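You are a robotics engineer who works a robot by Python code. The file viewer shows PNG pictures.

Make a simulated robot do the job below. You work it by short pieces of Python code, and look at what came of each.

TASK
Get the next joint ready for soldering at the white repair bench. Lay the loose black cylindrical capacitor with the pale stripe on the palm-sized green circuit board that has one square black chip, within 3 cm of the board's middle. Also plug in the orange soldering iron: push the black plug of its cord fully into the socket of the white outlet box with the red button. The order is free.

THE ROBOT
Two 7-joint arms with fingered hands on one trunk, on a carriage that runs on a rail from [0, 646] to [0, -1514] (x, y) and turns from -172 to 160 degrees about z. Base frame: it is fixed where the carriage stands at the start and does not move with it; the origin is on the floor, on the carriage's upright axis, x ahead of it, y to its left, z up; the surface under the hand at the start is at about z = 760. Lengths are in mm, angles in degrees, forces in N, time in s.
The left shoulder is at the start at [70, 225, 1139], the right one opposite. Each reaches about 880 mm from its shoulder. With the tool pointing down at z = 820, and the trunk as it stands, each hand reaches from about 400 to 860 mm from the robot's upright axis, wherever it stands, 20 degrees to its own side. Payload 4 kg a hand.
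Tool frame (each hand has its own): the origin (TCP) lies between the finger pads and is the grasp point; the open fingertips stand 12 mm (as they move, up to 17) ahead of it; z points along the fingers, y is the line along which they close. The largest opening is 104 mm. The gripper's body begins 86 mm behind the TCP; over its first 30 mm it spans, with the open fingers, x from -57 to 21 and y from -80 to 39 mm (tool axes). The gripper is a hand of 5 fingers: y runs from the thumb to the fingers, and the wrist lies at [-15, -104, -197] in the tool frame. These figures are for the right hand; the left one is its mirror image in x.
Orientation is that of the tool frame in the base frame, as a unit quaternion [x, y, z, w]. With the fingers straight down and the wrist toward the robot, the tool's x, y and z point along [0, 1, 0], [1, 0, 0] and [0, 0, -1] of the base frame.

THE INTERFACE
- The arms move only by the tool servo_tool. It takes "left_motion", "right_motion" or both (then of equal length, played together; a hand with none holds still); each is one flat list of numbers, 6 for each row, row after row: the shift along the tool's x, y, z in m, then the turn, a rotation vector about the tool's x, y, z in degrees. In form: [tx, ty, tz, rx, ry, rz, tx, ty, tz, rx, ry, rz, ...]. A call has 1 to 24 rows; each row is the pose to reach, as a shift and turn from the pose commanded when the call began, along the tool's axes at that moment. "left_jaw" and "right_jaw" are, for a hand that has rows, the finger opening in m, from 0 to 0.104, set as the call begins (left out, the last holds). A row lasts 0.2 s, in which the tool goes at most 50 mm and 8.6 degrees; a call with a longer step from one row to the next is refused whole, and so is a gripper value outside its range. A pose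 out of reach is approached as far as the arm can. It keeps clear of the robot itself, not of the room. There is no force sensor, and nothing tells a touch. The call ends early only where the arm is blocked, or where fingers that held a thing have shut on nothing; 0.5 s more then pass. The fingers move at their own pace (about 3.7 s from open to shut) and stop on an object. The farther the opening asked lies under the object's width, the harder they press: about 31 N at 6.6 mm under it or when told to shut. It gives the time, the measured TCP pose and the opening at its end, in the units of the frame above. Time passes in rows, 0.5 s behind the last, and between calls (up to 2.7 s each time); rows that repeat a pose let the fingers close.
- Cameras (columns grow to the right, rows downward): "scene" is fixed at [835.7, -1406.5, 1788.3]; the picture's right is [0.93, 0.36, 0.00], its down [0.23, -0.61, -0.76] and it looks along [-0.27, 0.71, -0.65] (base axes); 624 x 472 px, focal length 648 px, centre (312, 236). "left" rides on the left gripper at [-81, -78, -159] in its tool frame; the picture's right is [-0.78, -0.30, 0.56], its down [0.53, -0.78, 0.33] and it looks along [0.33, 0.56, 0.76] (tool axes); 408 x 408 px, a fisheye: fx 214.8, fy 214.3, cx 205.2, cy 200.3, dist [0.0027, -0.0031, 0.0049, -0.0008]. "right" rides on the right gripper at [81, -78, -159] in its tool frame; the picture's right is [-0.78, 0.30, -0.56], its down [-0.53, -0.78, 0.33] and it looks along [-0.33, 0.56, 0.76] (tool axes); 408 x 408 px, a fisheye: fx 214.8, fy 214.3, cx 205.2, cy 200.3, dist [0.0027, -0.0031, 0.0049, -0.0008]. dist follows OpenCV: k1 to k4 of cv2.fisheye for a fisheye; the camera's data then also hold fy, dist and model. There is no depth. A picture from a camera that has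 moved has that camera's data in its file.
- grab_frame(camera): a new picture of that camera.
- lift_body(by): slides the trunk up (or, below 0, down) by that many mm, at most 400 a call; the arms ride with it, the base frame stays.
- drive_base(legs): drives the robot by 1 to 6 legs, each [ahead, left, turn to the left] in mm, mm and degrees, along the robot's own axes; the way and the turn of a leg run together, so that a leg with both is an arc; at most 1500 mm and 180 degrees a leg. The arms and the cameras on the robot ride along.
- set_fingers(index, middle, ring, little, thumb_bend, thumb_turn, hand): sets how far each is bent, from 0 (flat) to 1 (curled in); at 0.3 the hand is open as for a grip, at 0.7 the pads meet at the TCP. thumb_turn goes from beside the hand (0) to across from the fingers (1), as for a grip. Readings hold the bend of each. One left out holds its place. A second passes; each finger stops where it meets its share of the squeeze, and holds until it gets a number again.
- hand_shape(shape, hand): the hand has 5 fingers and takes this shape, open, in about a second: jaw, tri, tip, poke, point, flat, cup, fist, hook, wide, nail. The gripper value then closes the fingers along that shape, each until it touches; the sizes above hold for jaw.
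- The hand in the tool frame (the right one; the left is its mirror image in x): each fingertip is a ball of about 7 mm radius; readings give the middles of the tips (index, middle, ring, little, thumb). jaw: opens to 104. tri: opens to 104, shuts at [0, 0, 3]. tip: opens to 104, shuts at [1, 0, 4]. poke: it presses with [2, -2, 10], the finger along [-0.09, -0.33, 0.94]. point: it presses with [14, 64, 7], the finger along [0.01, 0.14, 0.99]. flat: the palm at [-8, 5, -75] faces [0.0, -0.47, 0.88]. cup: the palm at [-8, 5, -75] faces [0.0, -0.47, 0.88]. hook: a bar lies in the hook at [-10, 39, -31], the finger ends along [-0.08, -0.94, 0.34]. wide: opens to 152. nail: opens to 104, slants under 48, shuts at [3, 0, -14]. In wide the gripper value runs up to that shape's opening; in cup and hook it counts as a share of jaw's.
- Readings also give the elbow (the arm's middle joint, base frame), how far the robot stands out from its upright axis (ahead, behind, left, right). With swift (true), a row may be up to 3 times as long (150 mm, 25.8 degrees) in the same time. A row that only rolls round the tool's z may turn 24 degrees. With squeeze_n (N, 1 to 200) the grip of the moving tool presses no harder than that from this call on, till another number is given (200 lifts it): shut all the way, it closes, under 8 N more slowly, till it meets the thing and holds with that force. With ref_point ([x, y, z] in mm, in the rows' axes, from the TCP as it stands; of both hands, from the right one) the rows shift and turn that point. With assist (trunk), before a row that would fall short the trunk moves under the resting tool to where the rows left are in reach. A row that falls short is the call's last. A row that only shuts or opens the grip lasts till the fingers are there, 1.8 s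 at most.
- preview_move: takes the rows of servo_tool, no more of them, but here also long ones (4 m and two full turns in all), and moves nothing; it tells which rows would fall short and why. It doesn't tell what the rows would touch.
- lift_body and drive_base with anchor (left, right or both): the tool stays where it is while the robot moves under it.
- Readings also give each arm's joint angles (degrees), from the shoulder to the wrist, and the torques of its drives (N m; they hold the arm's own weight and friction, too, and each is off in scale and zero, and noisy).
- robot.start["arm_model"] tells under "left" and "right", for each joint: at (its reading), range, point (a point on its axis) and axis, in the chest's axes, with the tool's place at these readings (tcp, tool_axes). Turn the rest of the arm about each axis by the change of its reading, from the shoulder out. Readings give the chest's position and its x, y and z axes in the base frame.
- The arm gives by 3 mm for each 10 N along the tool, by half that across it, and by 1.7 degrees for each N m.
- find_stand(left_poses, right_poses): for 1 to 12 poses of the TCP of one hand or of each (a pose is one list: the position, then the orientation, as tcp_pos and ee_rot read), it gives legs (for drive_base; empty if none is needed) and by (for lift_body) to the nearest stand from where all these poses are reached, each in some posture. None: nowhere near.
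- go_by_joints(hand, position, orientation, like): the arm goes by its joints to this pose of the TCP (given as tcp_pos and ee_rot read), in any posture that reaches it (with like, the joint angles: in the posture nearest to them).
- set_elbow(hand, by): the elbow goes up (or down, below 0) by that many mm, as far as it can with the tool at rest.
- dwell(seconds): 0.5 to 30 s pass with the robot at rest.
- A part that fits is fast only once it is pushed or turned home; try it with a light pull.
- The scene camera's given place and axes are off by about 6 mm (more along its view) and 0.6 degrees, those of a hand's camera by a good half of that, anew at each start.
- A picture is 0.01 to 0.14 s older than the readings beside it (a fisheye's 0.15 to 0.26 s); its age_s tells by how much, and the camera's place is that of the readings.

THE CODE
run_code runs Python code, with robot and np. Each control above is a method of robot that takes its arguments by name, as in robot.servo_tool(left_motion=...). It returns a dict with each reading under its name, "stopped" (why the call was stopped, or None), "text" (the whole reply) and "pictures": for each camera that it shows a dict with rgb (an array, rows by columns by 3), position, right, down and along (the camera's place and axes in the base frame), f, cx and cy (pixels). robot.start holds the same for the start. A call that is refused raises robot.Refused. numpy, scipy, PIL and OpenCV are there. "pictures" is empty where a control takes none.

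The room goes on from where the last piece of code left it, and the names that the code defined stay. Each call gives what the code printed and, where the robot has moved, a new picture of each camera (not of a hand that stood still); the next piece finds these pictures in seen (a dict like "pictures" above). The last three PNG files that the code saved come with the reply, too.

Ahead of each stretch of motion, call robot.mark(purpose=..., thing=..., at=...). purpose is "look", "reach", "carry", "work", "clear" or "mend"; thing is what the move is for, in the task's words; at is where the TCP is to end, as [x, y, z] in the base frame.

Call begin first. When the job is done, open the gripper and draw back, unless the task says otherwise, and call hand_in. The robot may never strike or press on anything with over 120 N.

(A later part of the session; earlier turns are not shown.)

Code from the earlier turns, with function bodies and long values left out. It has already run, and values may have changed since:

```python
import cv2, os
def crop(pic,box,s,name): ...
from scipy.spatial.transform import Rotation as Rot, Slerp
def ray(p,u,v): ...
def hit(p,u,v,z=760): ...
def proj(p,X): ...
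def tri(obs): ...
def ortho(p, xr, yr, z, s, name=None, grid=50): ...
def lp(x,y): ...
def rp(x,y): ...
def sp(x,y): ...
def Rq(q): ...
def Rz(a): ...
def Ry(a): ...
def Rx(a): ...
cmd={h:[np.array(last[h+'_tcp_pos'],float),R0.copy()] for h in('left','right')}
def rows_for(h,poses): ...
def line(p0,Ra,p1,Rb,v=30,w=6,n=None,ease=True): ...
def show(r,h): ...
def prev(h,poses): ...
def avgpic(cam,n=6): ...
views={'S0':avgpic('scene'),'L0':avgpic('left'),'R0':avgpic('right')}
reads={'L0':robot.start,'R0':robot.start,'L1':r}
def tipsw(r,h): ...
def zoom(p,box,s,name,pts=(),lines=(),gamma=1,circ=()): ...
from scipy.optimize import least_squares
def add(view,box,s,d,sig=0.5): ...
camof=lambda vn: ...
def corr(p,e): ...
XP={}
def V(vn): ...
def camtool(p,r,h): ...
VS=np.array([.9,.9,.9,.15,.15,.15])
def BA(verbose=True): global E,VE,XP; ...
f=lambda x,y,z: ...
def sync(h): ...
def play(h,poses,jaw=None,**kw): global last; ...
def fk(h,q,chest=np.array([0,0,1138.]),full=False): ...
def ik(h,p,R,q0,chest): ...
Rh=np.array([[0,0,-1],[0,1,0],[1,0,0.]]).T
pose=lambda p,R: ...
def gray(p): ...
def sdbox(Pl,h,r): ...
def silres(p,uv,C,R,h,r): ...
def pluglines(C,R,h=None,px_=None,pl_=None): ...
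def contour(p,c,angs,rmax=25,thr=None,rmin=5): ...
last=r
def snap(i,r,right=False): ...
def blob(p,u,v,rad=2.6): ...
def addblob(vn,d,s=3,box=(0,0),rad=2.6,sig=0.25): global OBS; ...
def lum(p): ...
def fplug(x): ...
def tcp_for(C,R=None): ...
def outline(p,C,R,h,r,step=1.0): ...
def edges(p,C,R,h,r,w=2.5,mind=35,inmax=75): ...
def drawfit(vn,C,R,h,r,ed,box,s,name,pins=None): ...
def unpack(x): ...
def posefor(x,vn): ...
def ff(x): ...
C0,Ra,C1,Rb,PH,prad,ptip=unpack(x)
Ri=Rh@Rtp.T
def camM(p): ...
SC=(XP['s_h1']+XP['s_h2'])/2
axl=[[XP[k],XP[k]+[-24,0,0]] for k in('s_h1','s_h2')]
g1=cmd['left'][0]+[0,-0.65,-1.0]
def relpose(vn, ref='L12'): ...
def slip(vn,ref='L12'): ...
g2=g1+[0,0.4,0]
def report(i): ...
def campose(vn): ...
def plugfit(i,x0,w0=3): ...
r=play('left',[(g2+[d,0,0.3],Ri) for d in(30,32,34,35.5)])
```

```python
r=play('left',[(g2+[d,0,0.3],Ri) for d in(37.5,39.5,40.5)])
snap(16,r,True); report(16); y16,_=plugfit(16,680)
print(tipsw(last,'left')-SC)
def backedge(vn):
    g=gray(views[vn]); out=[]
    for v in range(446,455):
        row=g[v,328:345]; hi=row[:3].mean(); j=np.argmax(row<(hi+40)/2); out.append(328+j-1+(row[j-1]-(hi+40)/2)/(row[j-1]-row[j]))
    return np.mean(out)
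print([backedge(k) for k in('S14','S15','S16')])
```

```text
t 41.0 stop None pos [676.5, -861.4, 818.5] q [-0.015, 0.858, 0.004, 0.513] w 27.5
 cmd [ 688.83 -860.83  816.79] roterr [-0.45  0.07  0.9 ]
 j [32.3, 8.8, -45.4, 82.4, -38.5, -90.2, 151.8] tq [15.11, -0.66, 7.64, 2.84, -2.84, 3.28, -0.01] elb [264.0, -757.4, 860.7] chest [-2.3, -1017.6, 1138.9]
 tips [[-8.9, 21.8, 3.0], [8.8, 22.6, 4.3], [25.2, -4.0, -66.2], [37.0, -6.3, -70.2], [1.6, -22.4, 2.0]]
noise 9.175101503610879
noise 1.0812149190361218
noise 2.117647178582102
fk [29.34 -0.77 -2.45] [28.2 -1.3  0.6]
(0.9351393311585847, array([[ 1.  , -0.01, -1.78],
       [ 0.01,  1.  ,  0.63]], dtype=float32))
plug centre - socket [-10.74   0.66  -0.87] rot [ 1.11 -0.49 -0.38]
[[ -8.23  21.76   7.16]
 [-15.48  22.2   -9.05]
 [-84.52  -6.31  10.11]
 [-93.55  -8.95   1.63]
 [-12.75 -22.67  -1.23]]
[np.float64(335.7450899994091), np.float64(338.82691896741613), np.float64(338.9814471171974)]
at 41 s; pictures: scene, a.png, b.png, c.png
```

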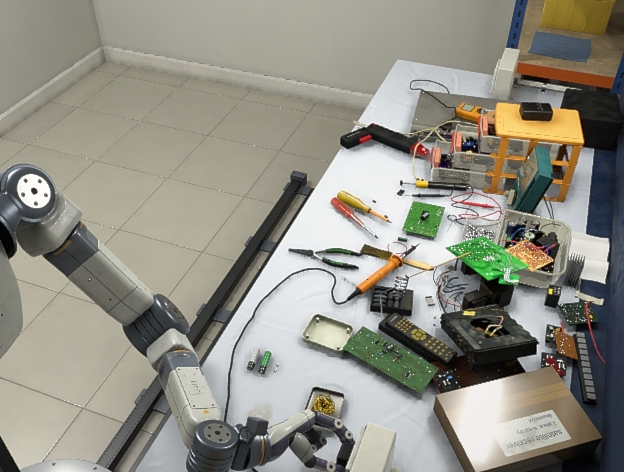

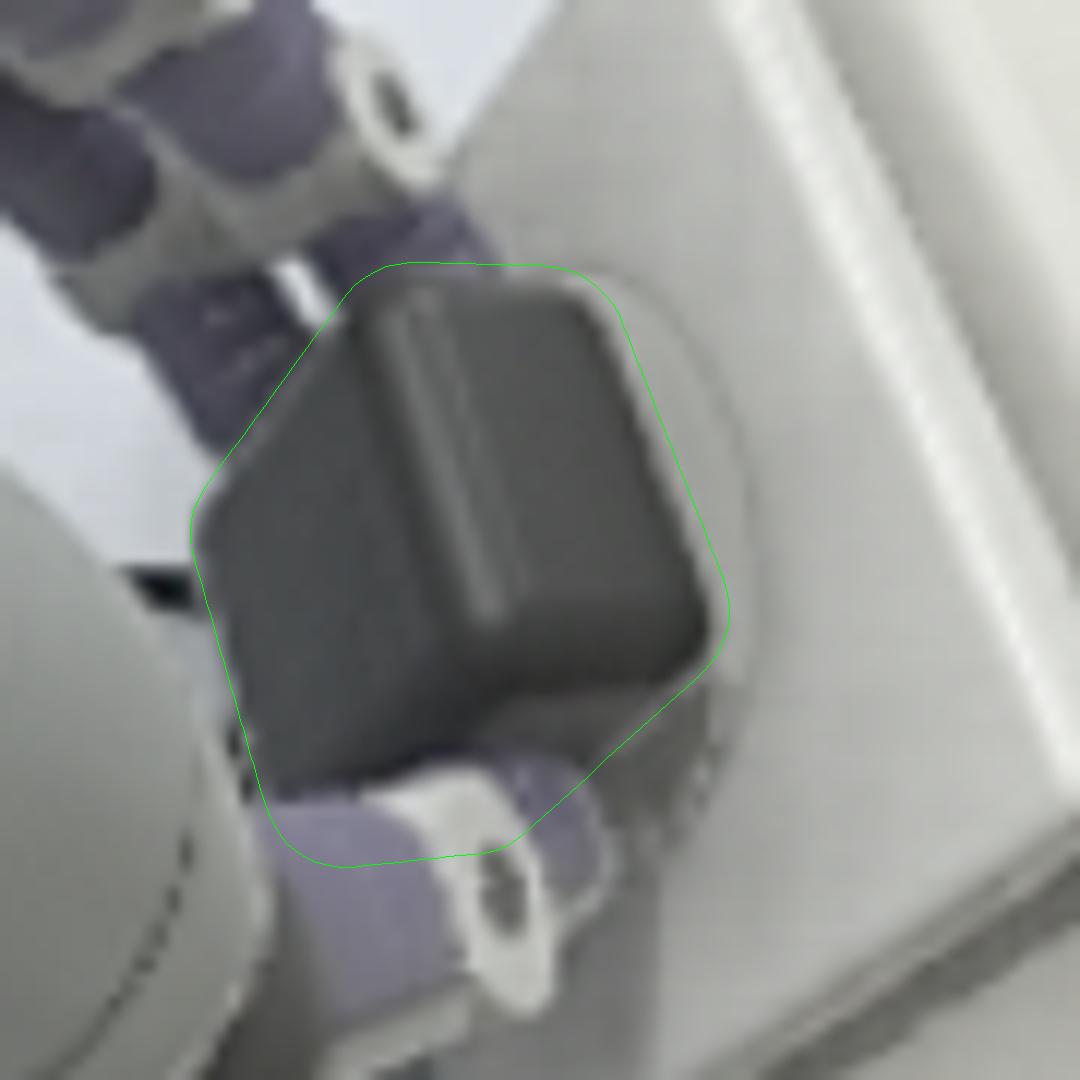

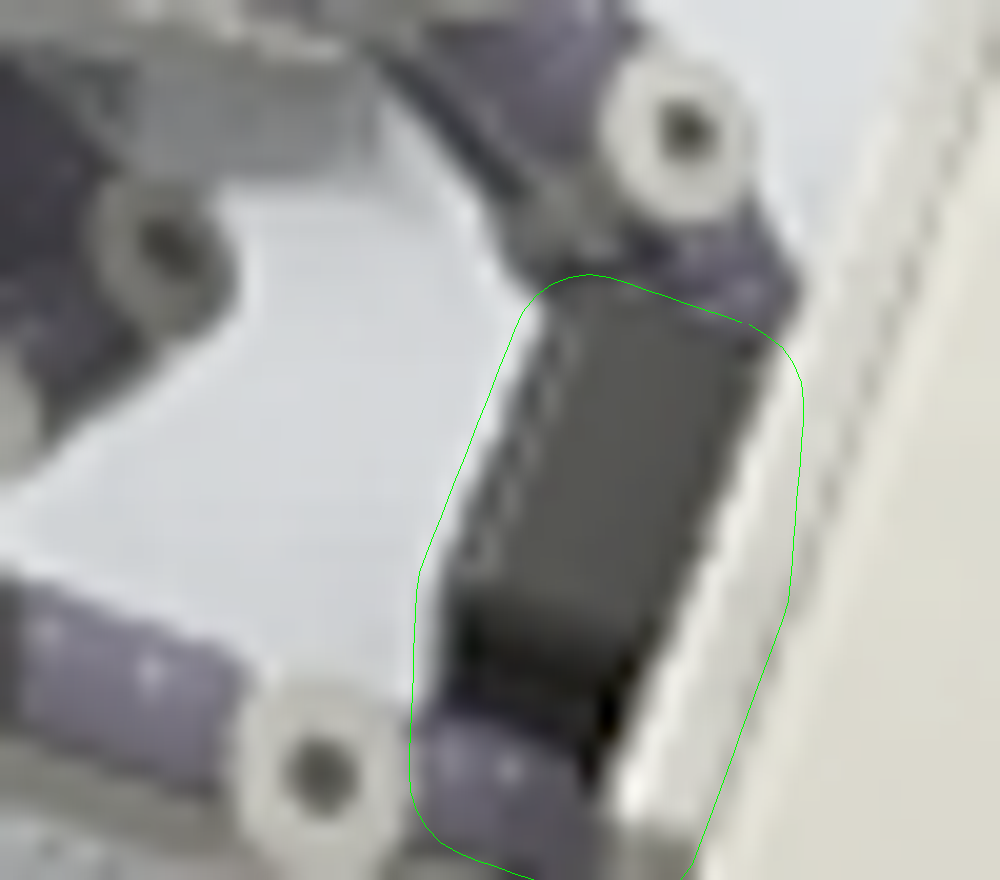

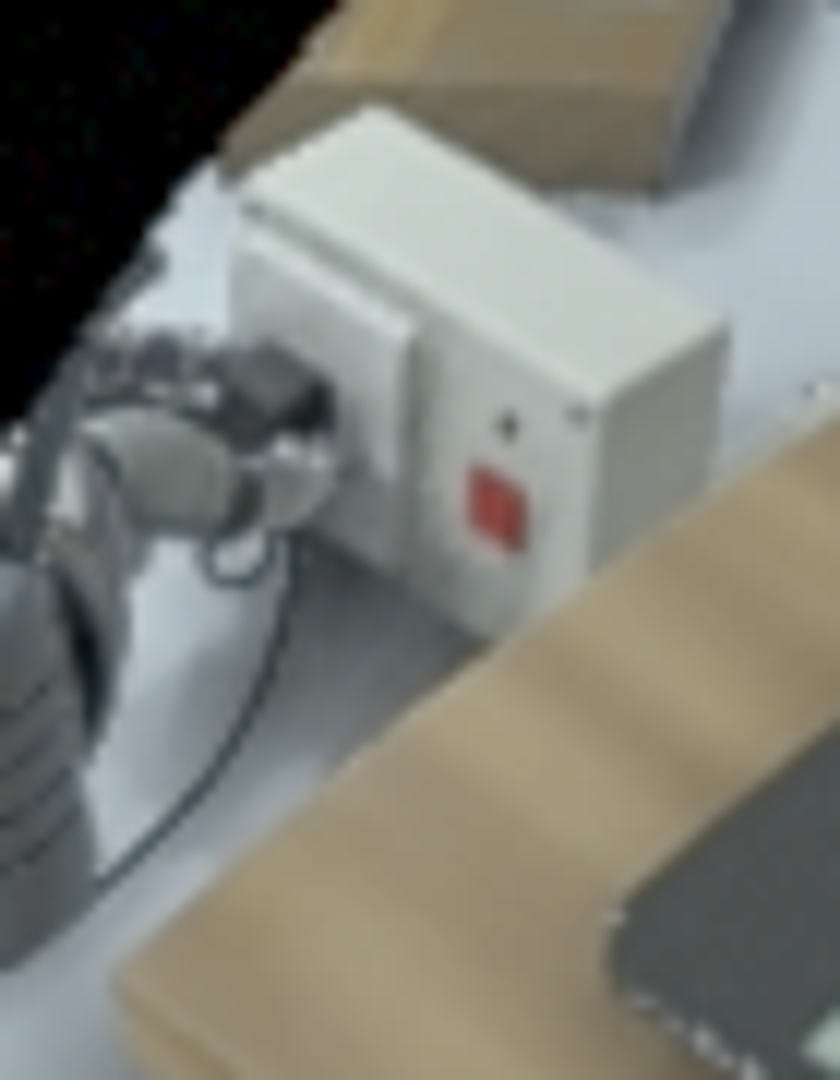

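```python
robot.mark(purpose='work',thing='black plug in the socket: light pull to check',at=[float(x) for x in g2+[23,0,0]])
r=play('left',[(g2+[d,0,0.2],Ri) for d in(35,29,25,23)])
snap(17,r,True); report(17); y17,_=plugfit(17,680)
print([backedge(k) for k in('S15','S16','S17')])
```

```text
t 42.0 stop None pos [674.9, -861.4, 817.8] q [-0.009, 0.857, 0.001, 0.516] w 26.7
 cmd [ 671.33 -860.83  816.69] roterr [-0.39 -0.29  0.13]
 j [32.0, 10.0, -46.4, 84.2, -38.1, -90.6, 152.0] tq [7.24, -2.05, 1.59, 4.07, -1.48, 0.32, 0.01] elb [259.8, -747.9, 860.6] chest [1.2, -1016.2, 1138.5]
 tips [[-9.6, 22.3, 4.1], [7.6, 21.8, 3.6], [25.2, -4.0, -66.2], [37.0, -6.3, -70.2], [0.1, -21.7, 2.3]]
noise 3.9967897867269215
noise 1.0802345619504616
noise 2.6826089371332933
fk [24.74 -0.5   0.04] [25.3  0.3  0.5]
(0.9475534516402291, array([[ 1.  , -0.01, -0.99],
       [ 0.01,  1.  ,  0.35]], dtype=float32))
plug centre - socket [-10.55   0.96  -0.4 ] rot [ 0.76 -1.13 -0.09]
[np.float64(338.82691896741613), np.float64(338.9814471171974), np.float64(339.00900394717735)]
at 42 s; pictures: scene, right, a.png, b.png, c.png
```

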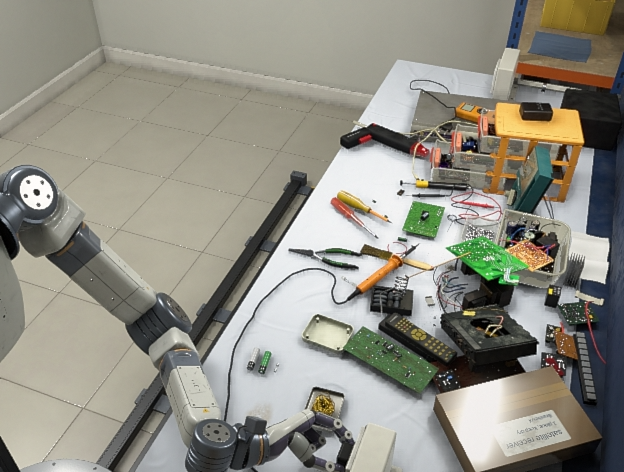

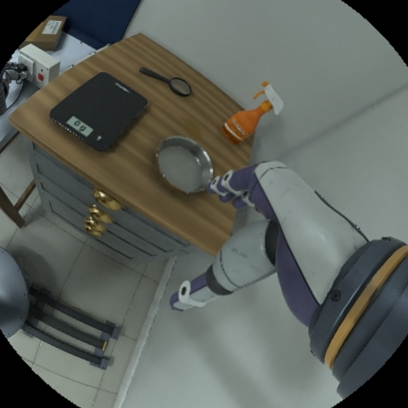

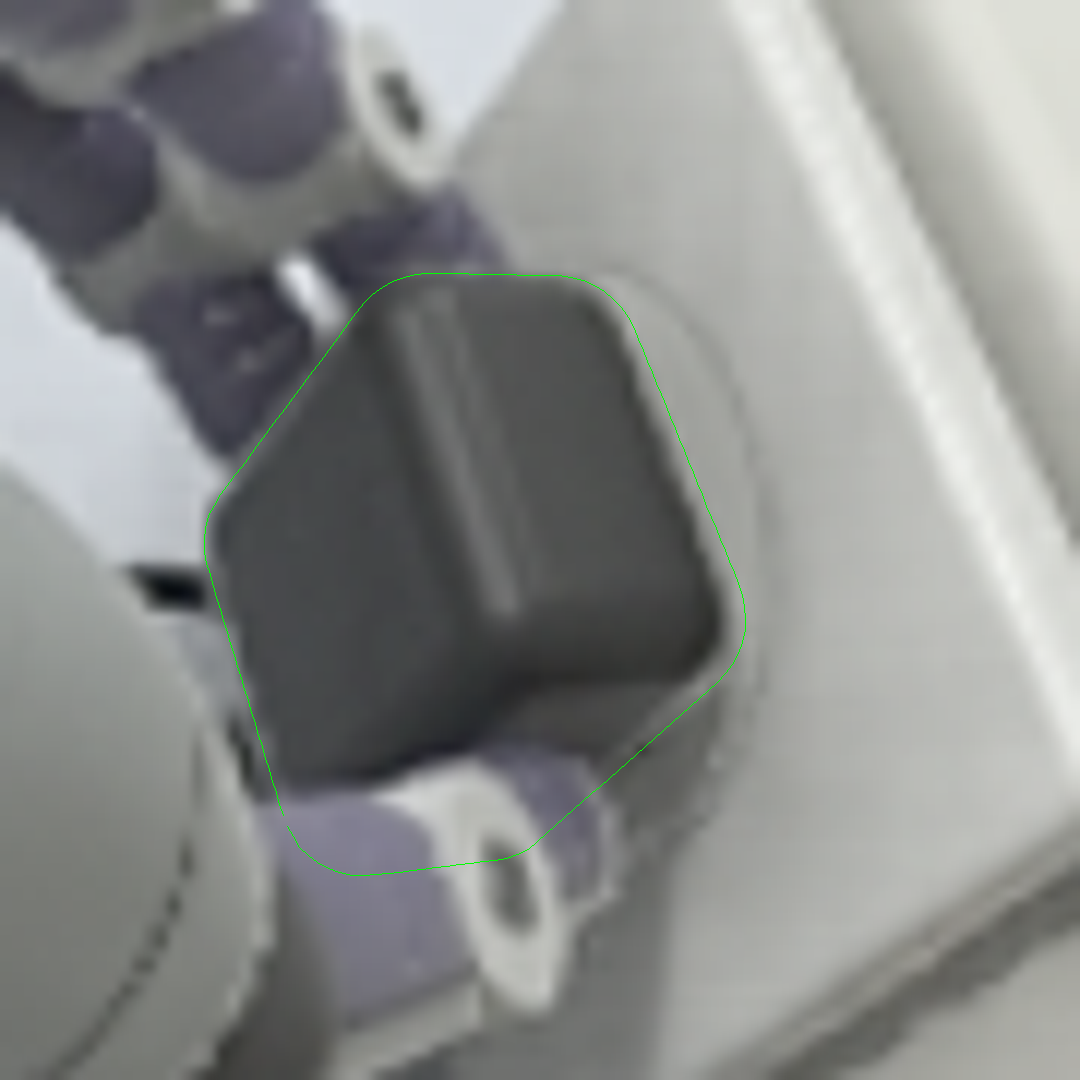

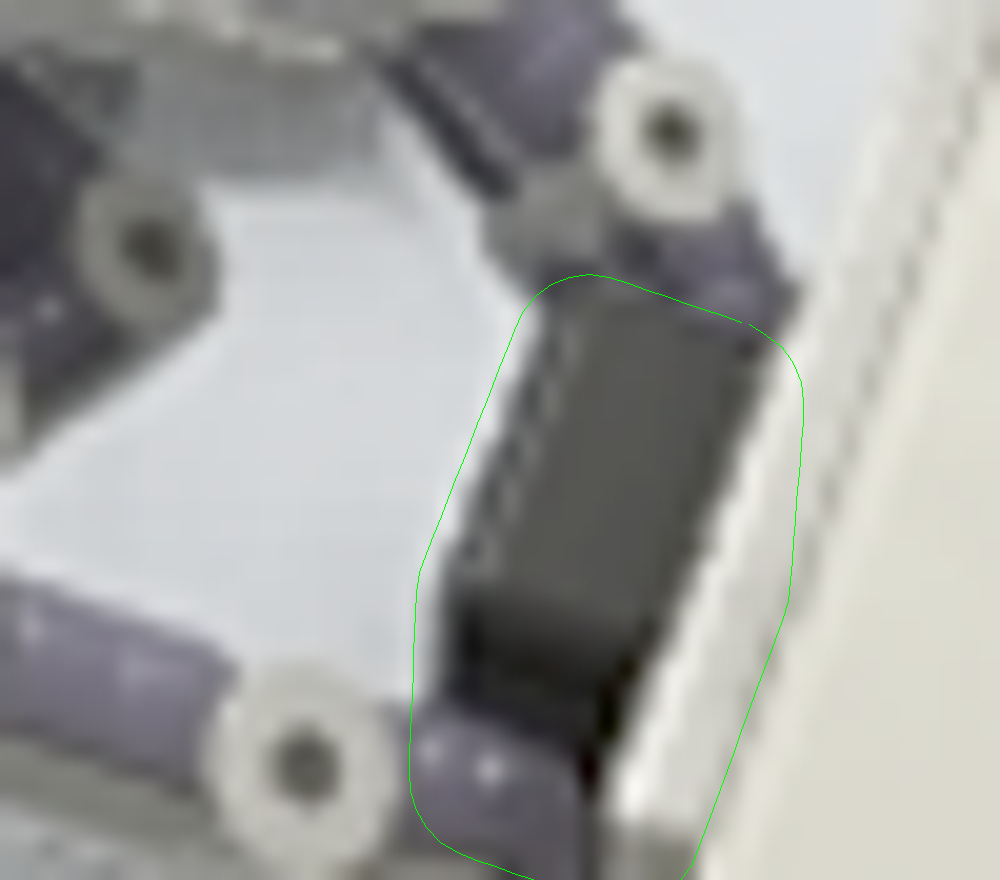

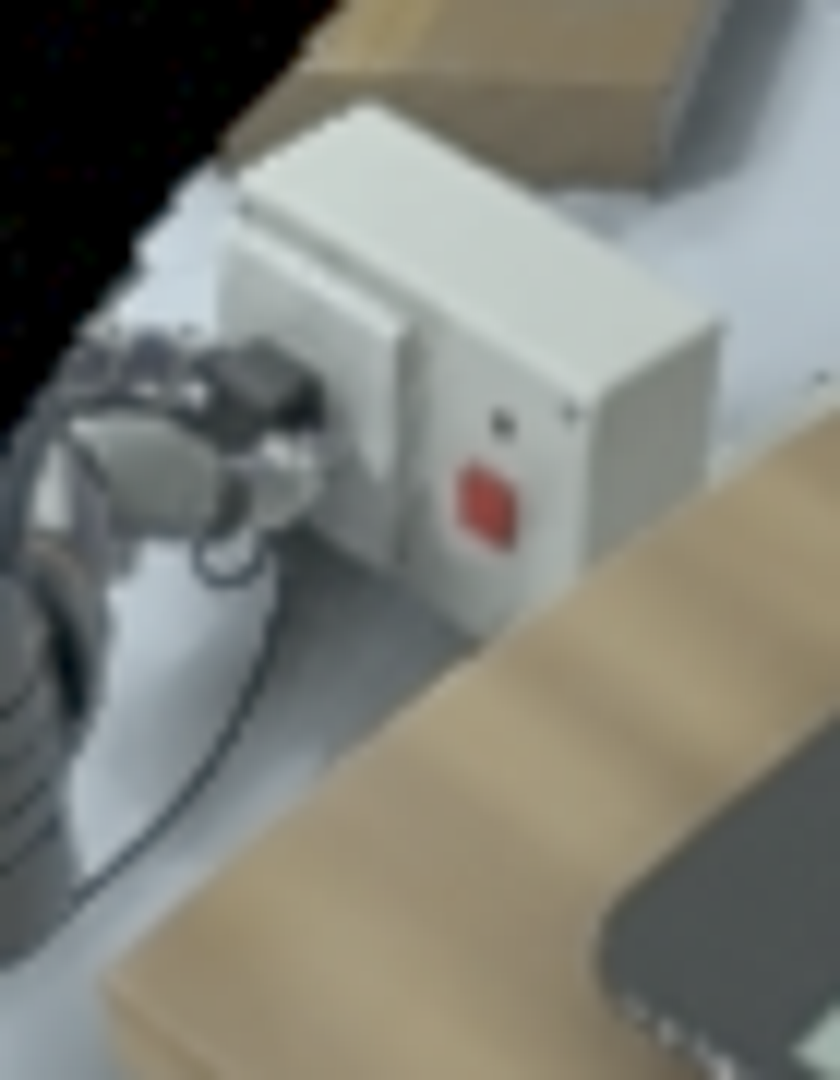

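```python
endp=np.array([575.,-861,890])
robot.mark(purpose='clear',thing='black plug in the socket',at=[575,-861,890])
p0=cmd['left'][0].copy()
r=play('left',[(p0,Ri)],jaw=58)
print(r['left_gripper_width'])
if r['left_gripper_width']>48:
    r=play('left',line(*cmd['left'],endp,Ri,n=8),jaw=80)
    if r['stopped'] and 'left the tool' in r['stopped']:
        r=play('left',line(*cmd['left'],endp,Ri,n=5))
snap(18,r,True)
print([backedge(k) for k in('S16','S17','S18')])
zoom(V('L18'),(0,0,408,408),3,'a.png',gamma=.8)
zoom(V('S18'),(170,340,410,472),5,'b.png',gamma=.7)
A=views['S0']['rgb'].astype(float);B=views['S18']['rgb'].astype(float)
D=np.stack([A.mean(-1),B.mean(-1),B.mean(-1)],-1).astype(np.uint8)
crop(D,(160,60,624,472),2.6,'c.png')
```

```text
t 43.5 stop None pos [671.7, -861.7, 817.9] q [-0.008, 0.857, 0.002, 0.515] w 57.2
 cmd [ 671.33 -860.83  816.69] roterr [-0.23 -0.19  0.1 ]
 j [31.9, 10.0, -46.5, 84.4, -38.1, -90.7, 152.0] tq [7.76, 0.12, 3.32, 2.94, -1.47, 0.18, 0.02] elb [262.1, -752.3, 860.6] chest [0.7, -1016.5, 1138.5]
 tips [[-8.2, 36.5, 4.6], [7.5, 36.2, 3.7], [25.3, -6.3, -58.5], [37.4, -7.1, -62.6], [-0.4, -36.8, 3.2]]
57.2
t 45.6 stop None pos [574.8, -860.9, 891.4] q [-0.008, 0.857, 0.002, 0.515] w 80.2
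 cmd [ 575. -861.  890.] roterr [-0.23 -0.19  0.1 ]
 j [23.9, 12.4, -45.1, 111.4, -44.1, -105.4, 138.6] tq [6.02, -0.16, 3.02, 2.99, -1.46, 0.4, 0.07] elb [219.6, -733.5, 839.1] chest [0.7, -1016.5, 1138.8]
 tips [[-8.8, 46.8, 4.7], [8.0, 46.9, 4.6], [24.9, -7.2, -56.0], [37.4, -7.1, -62.6], [-0.2, -47.5, 2.3]]
noise 2.2850063082681853
noise 1.0813016755960825
noise 1.06595158312564
[np.float64(338.9814471171974), np.float64(339.00900394717735), np.float64(339.0652745707591)]
at 46 s; pictures: scene, left, a.png, b.png, c.png
```

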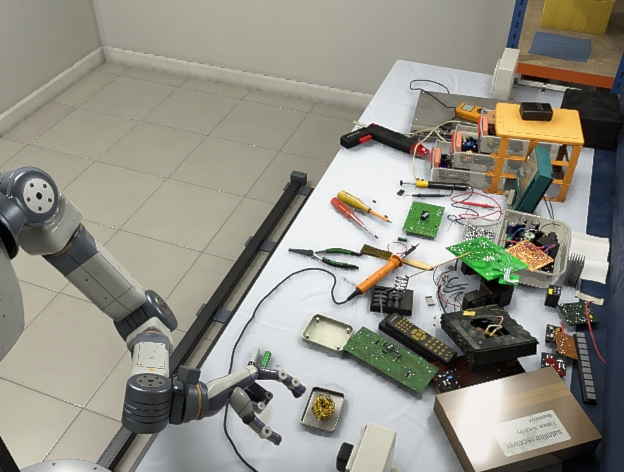

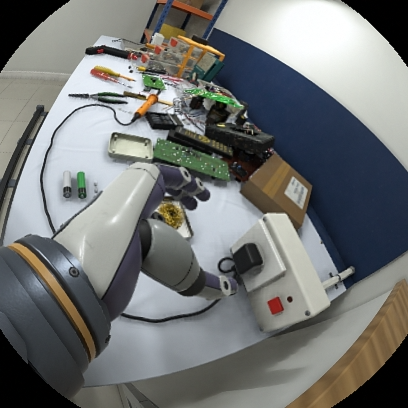

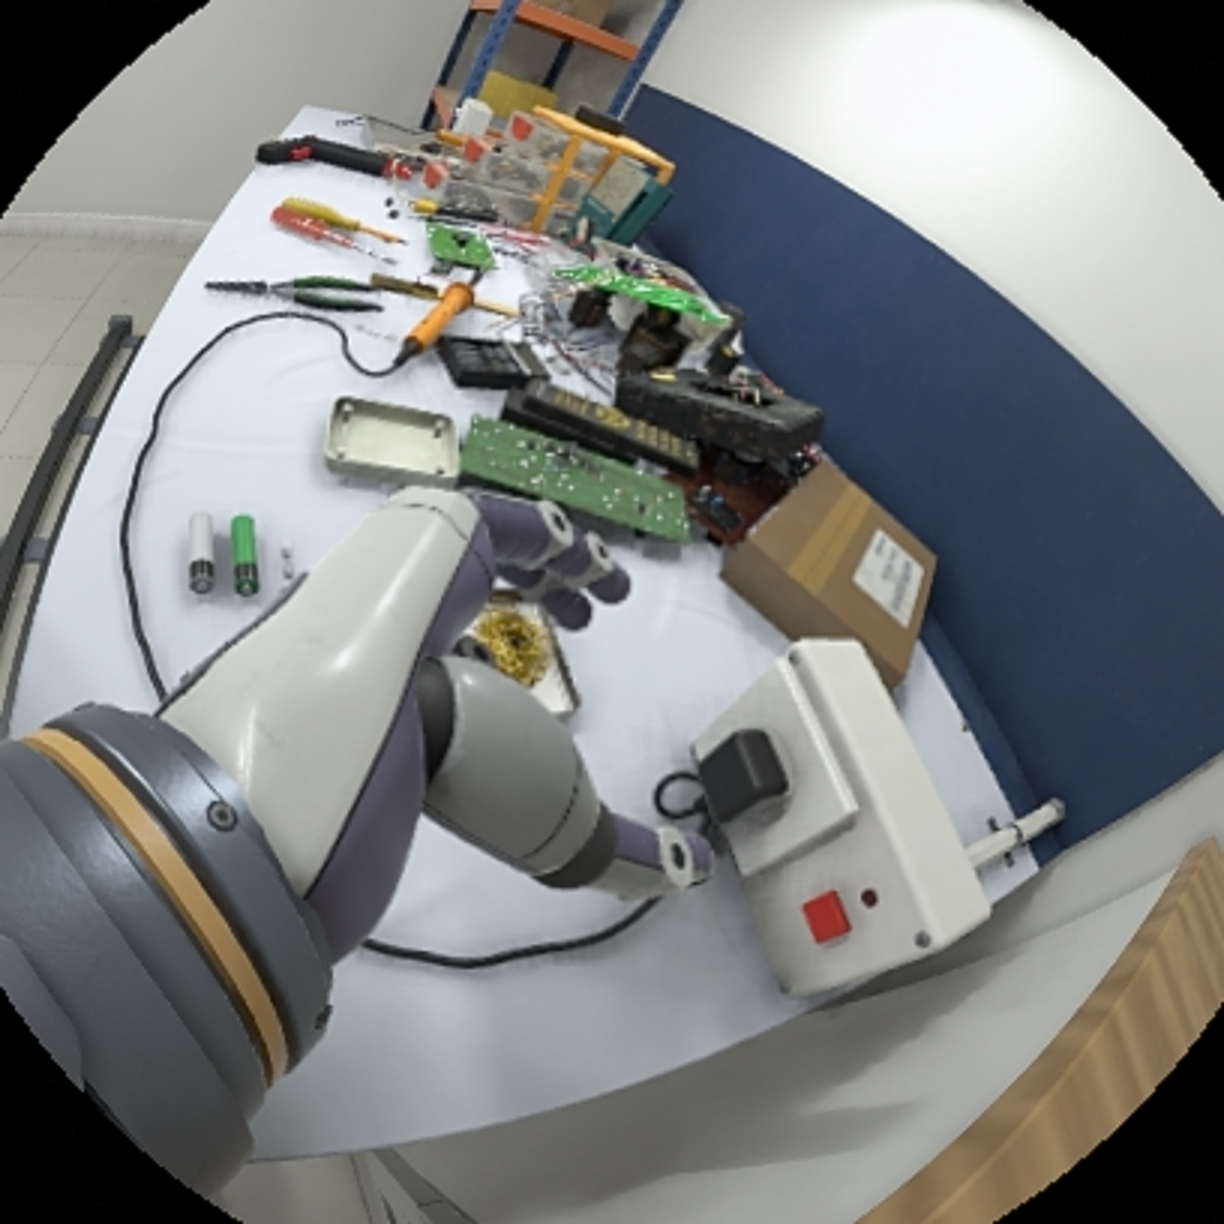

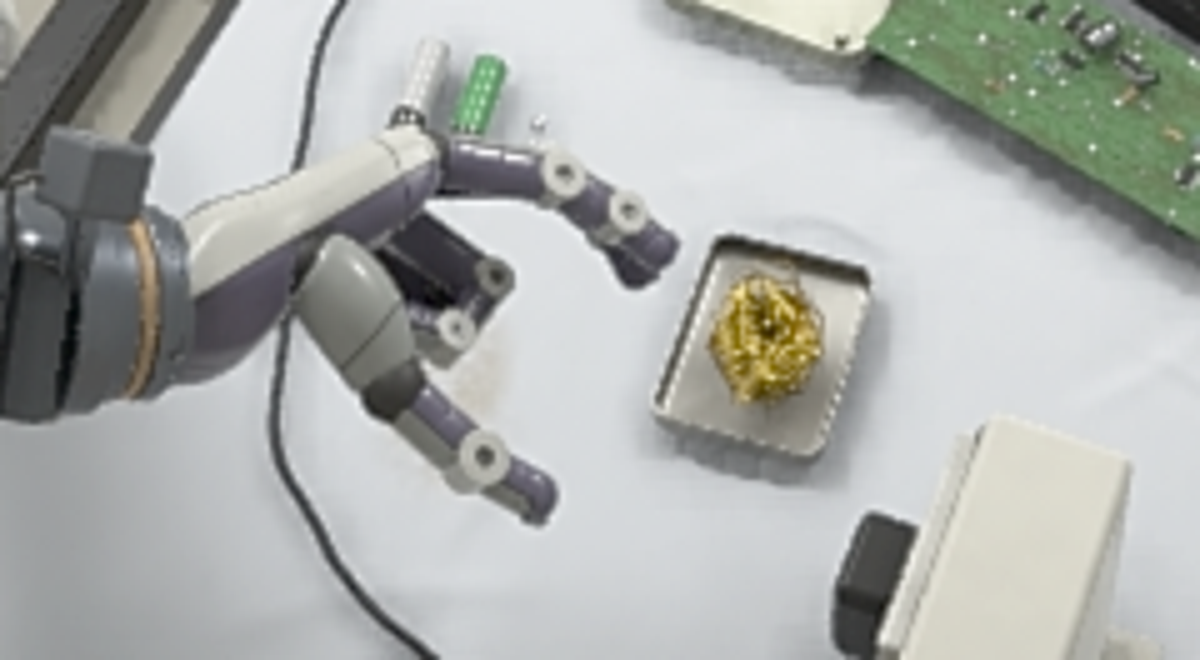

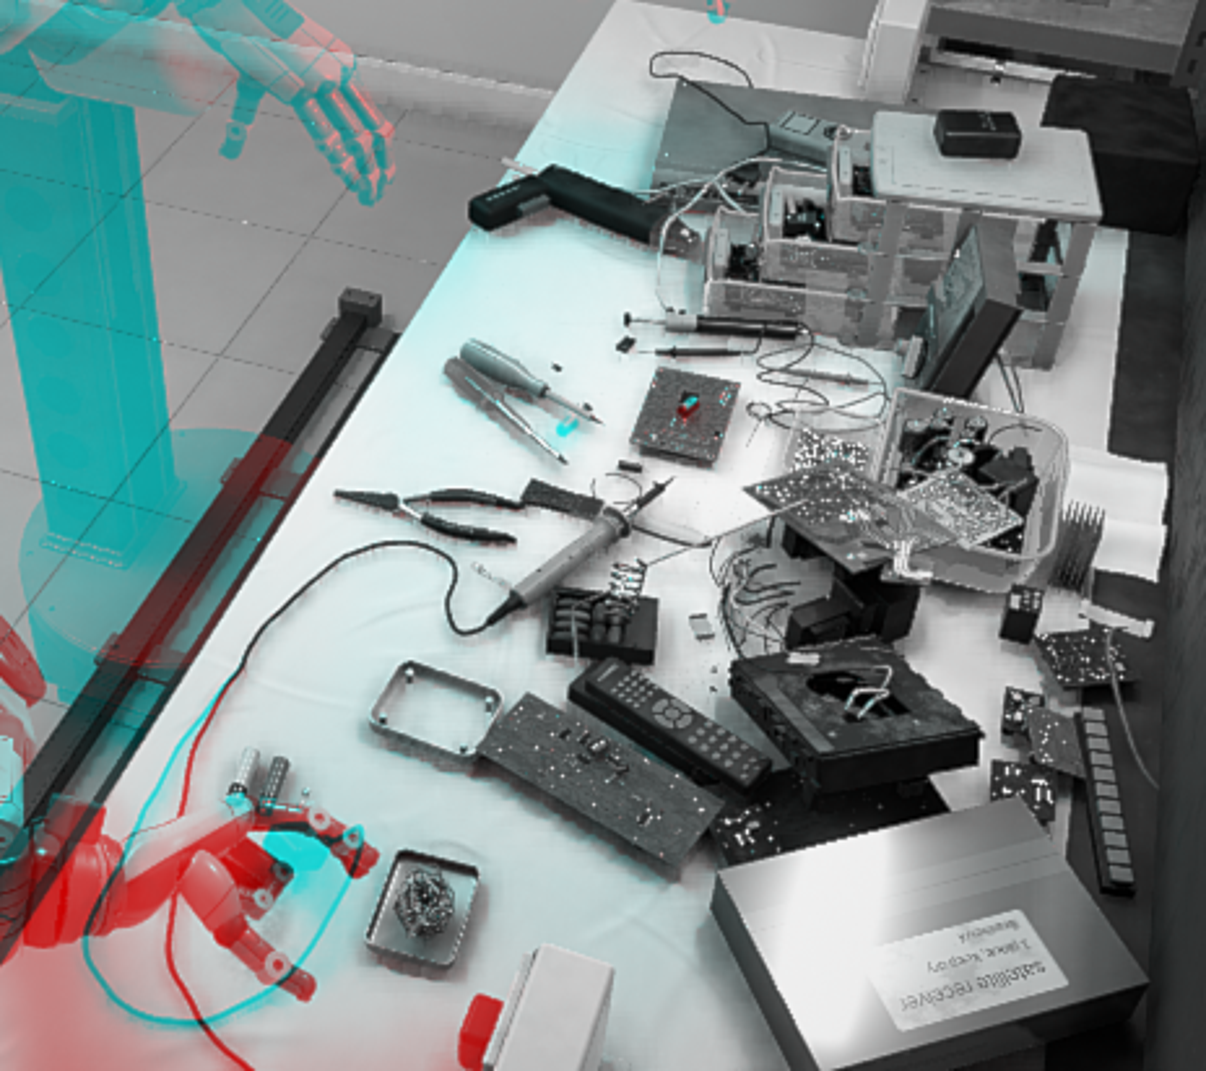

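```python
mid=np.mean([XP[k] for k in('b_nl','b_fl','b_fr','b_nr')],0)
c=hit(V('S18'),424.6,215.3,mid[2]+6); print(mid,c,np.linalg.norm((c-mid)[:2]))
zoom(V('S18'),(395,192,455,245),16,'a.png',gamma=.7,pts=[c],lines=[[mid+[30*np.cos(t),30*np.sin(t),0] for t in np.linspace(0,6.29,50)]])
zoom(V('L18'),(210,215,300,305),11,'b.png',gamma=.7)
```

```text
[ 643.4  -144.9   770.13] [ 644.55 -140.86  776.13] 4.197853368472591
at 46 s; pictures: a.png, b.png
```

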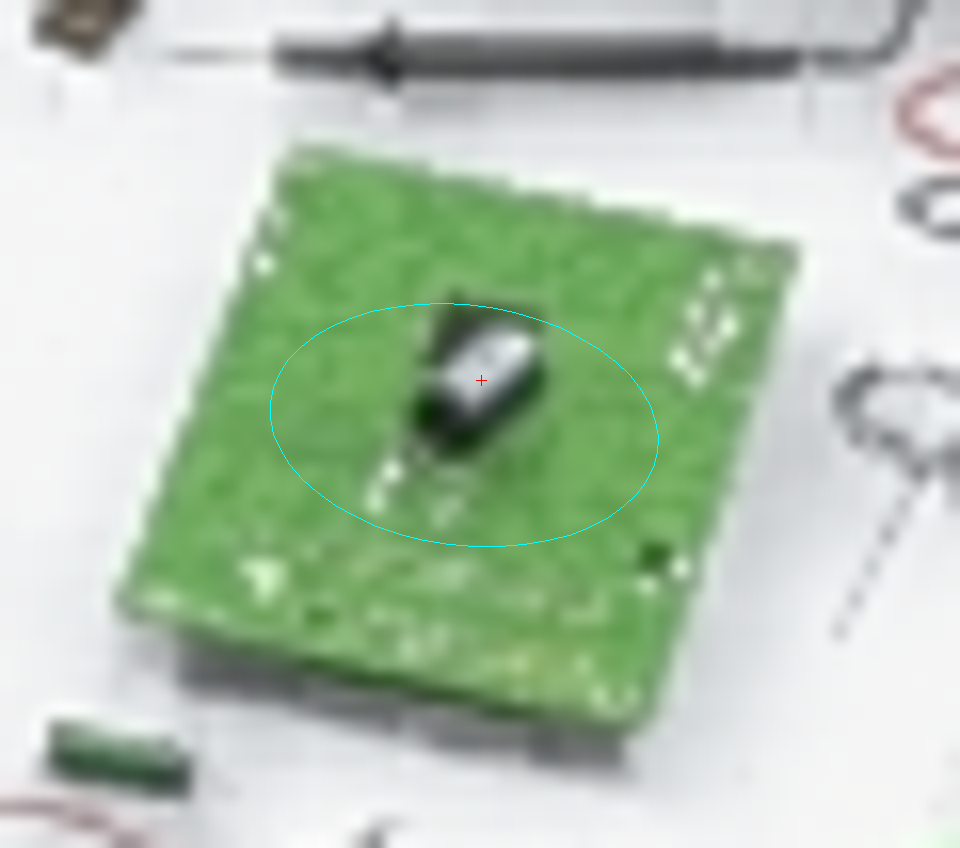

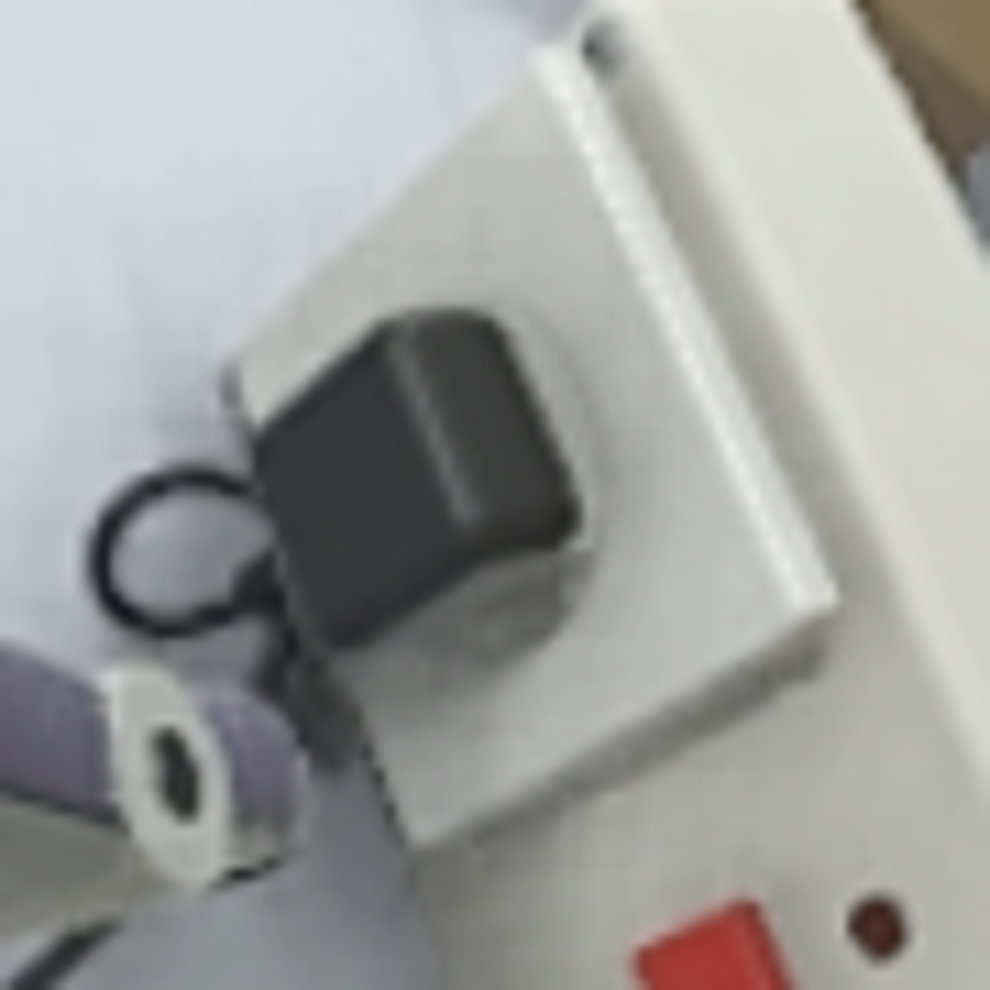

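Request:
hand_in()

```text
Handed in.
```

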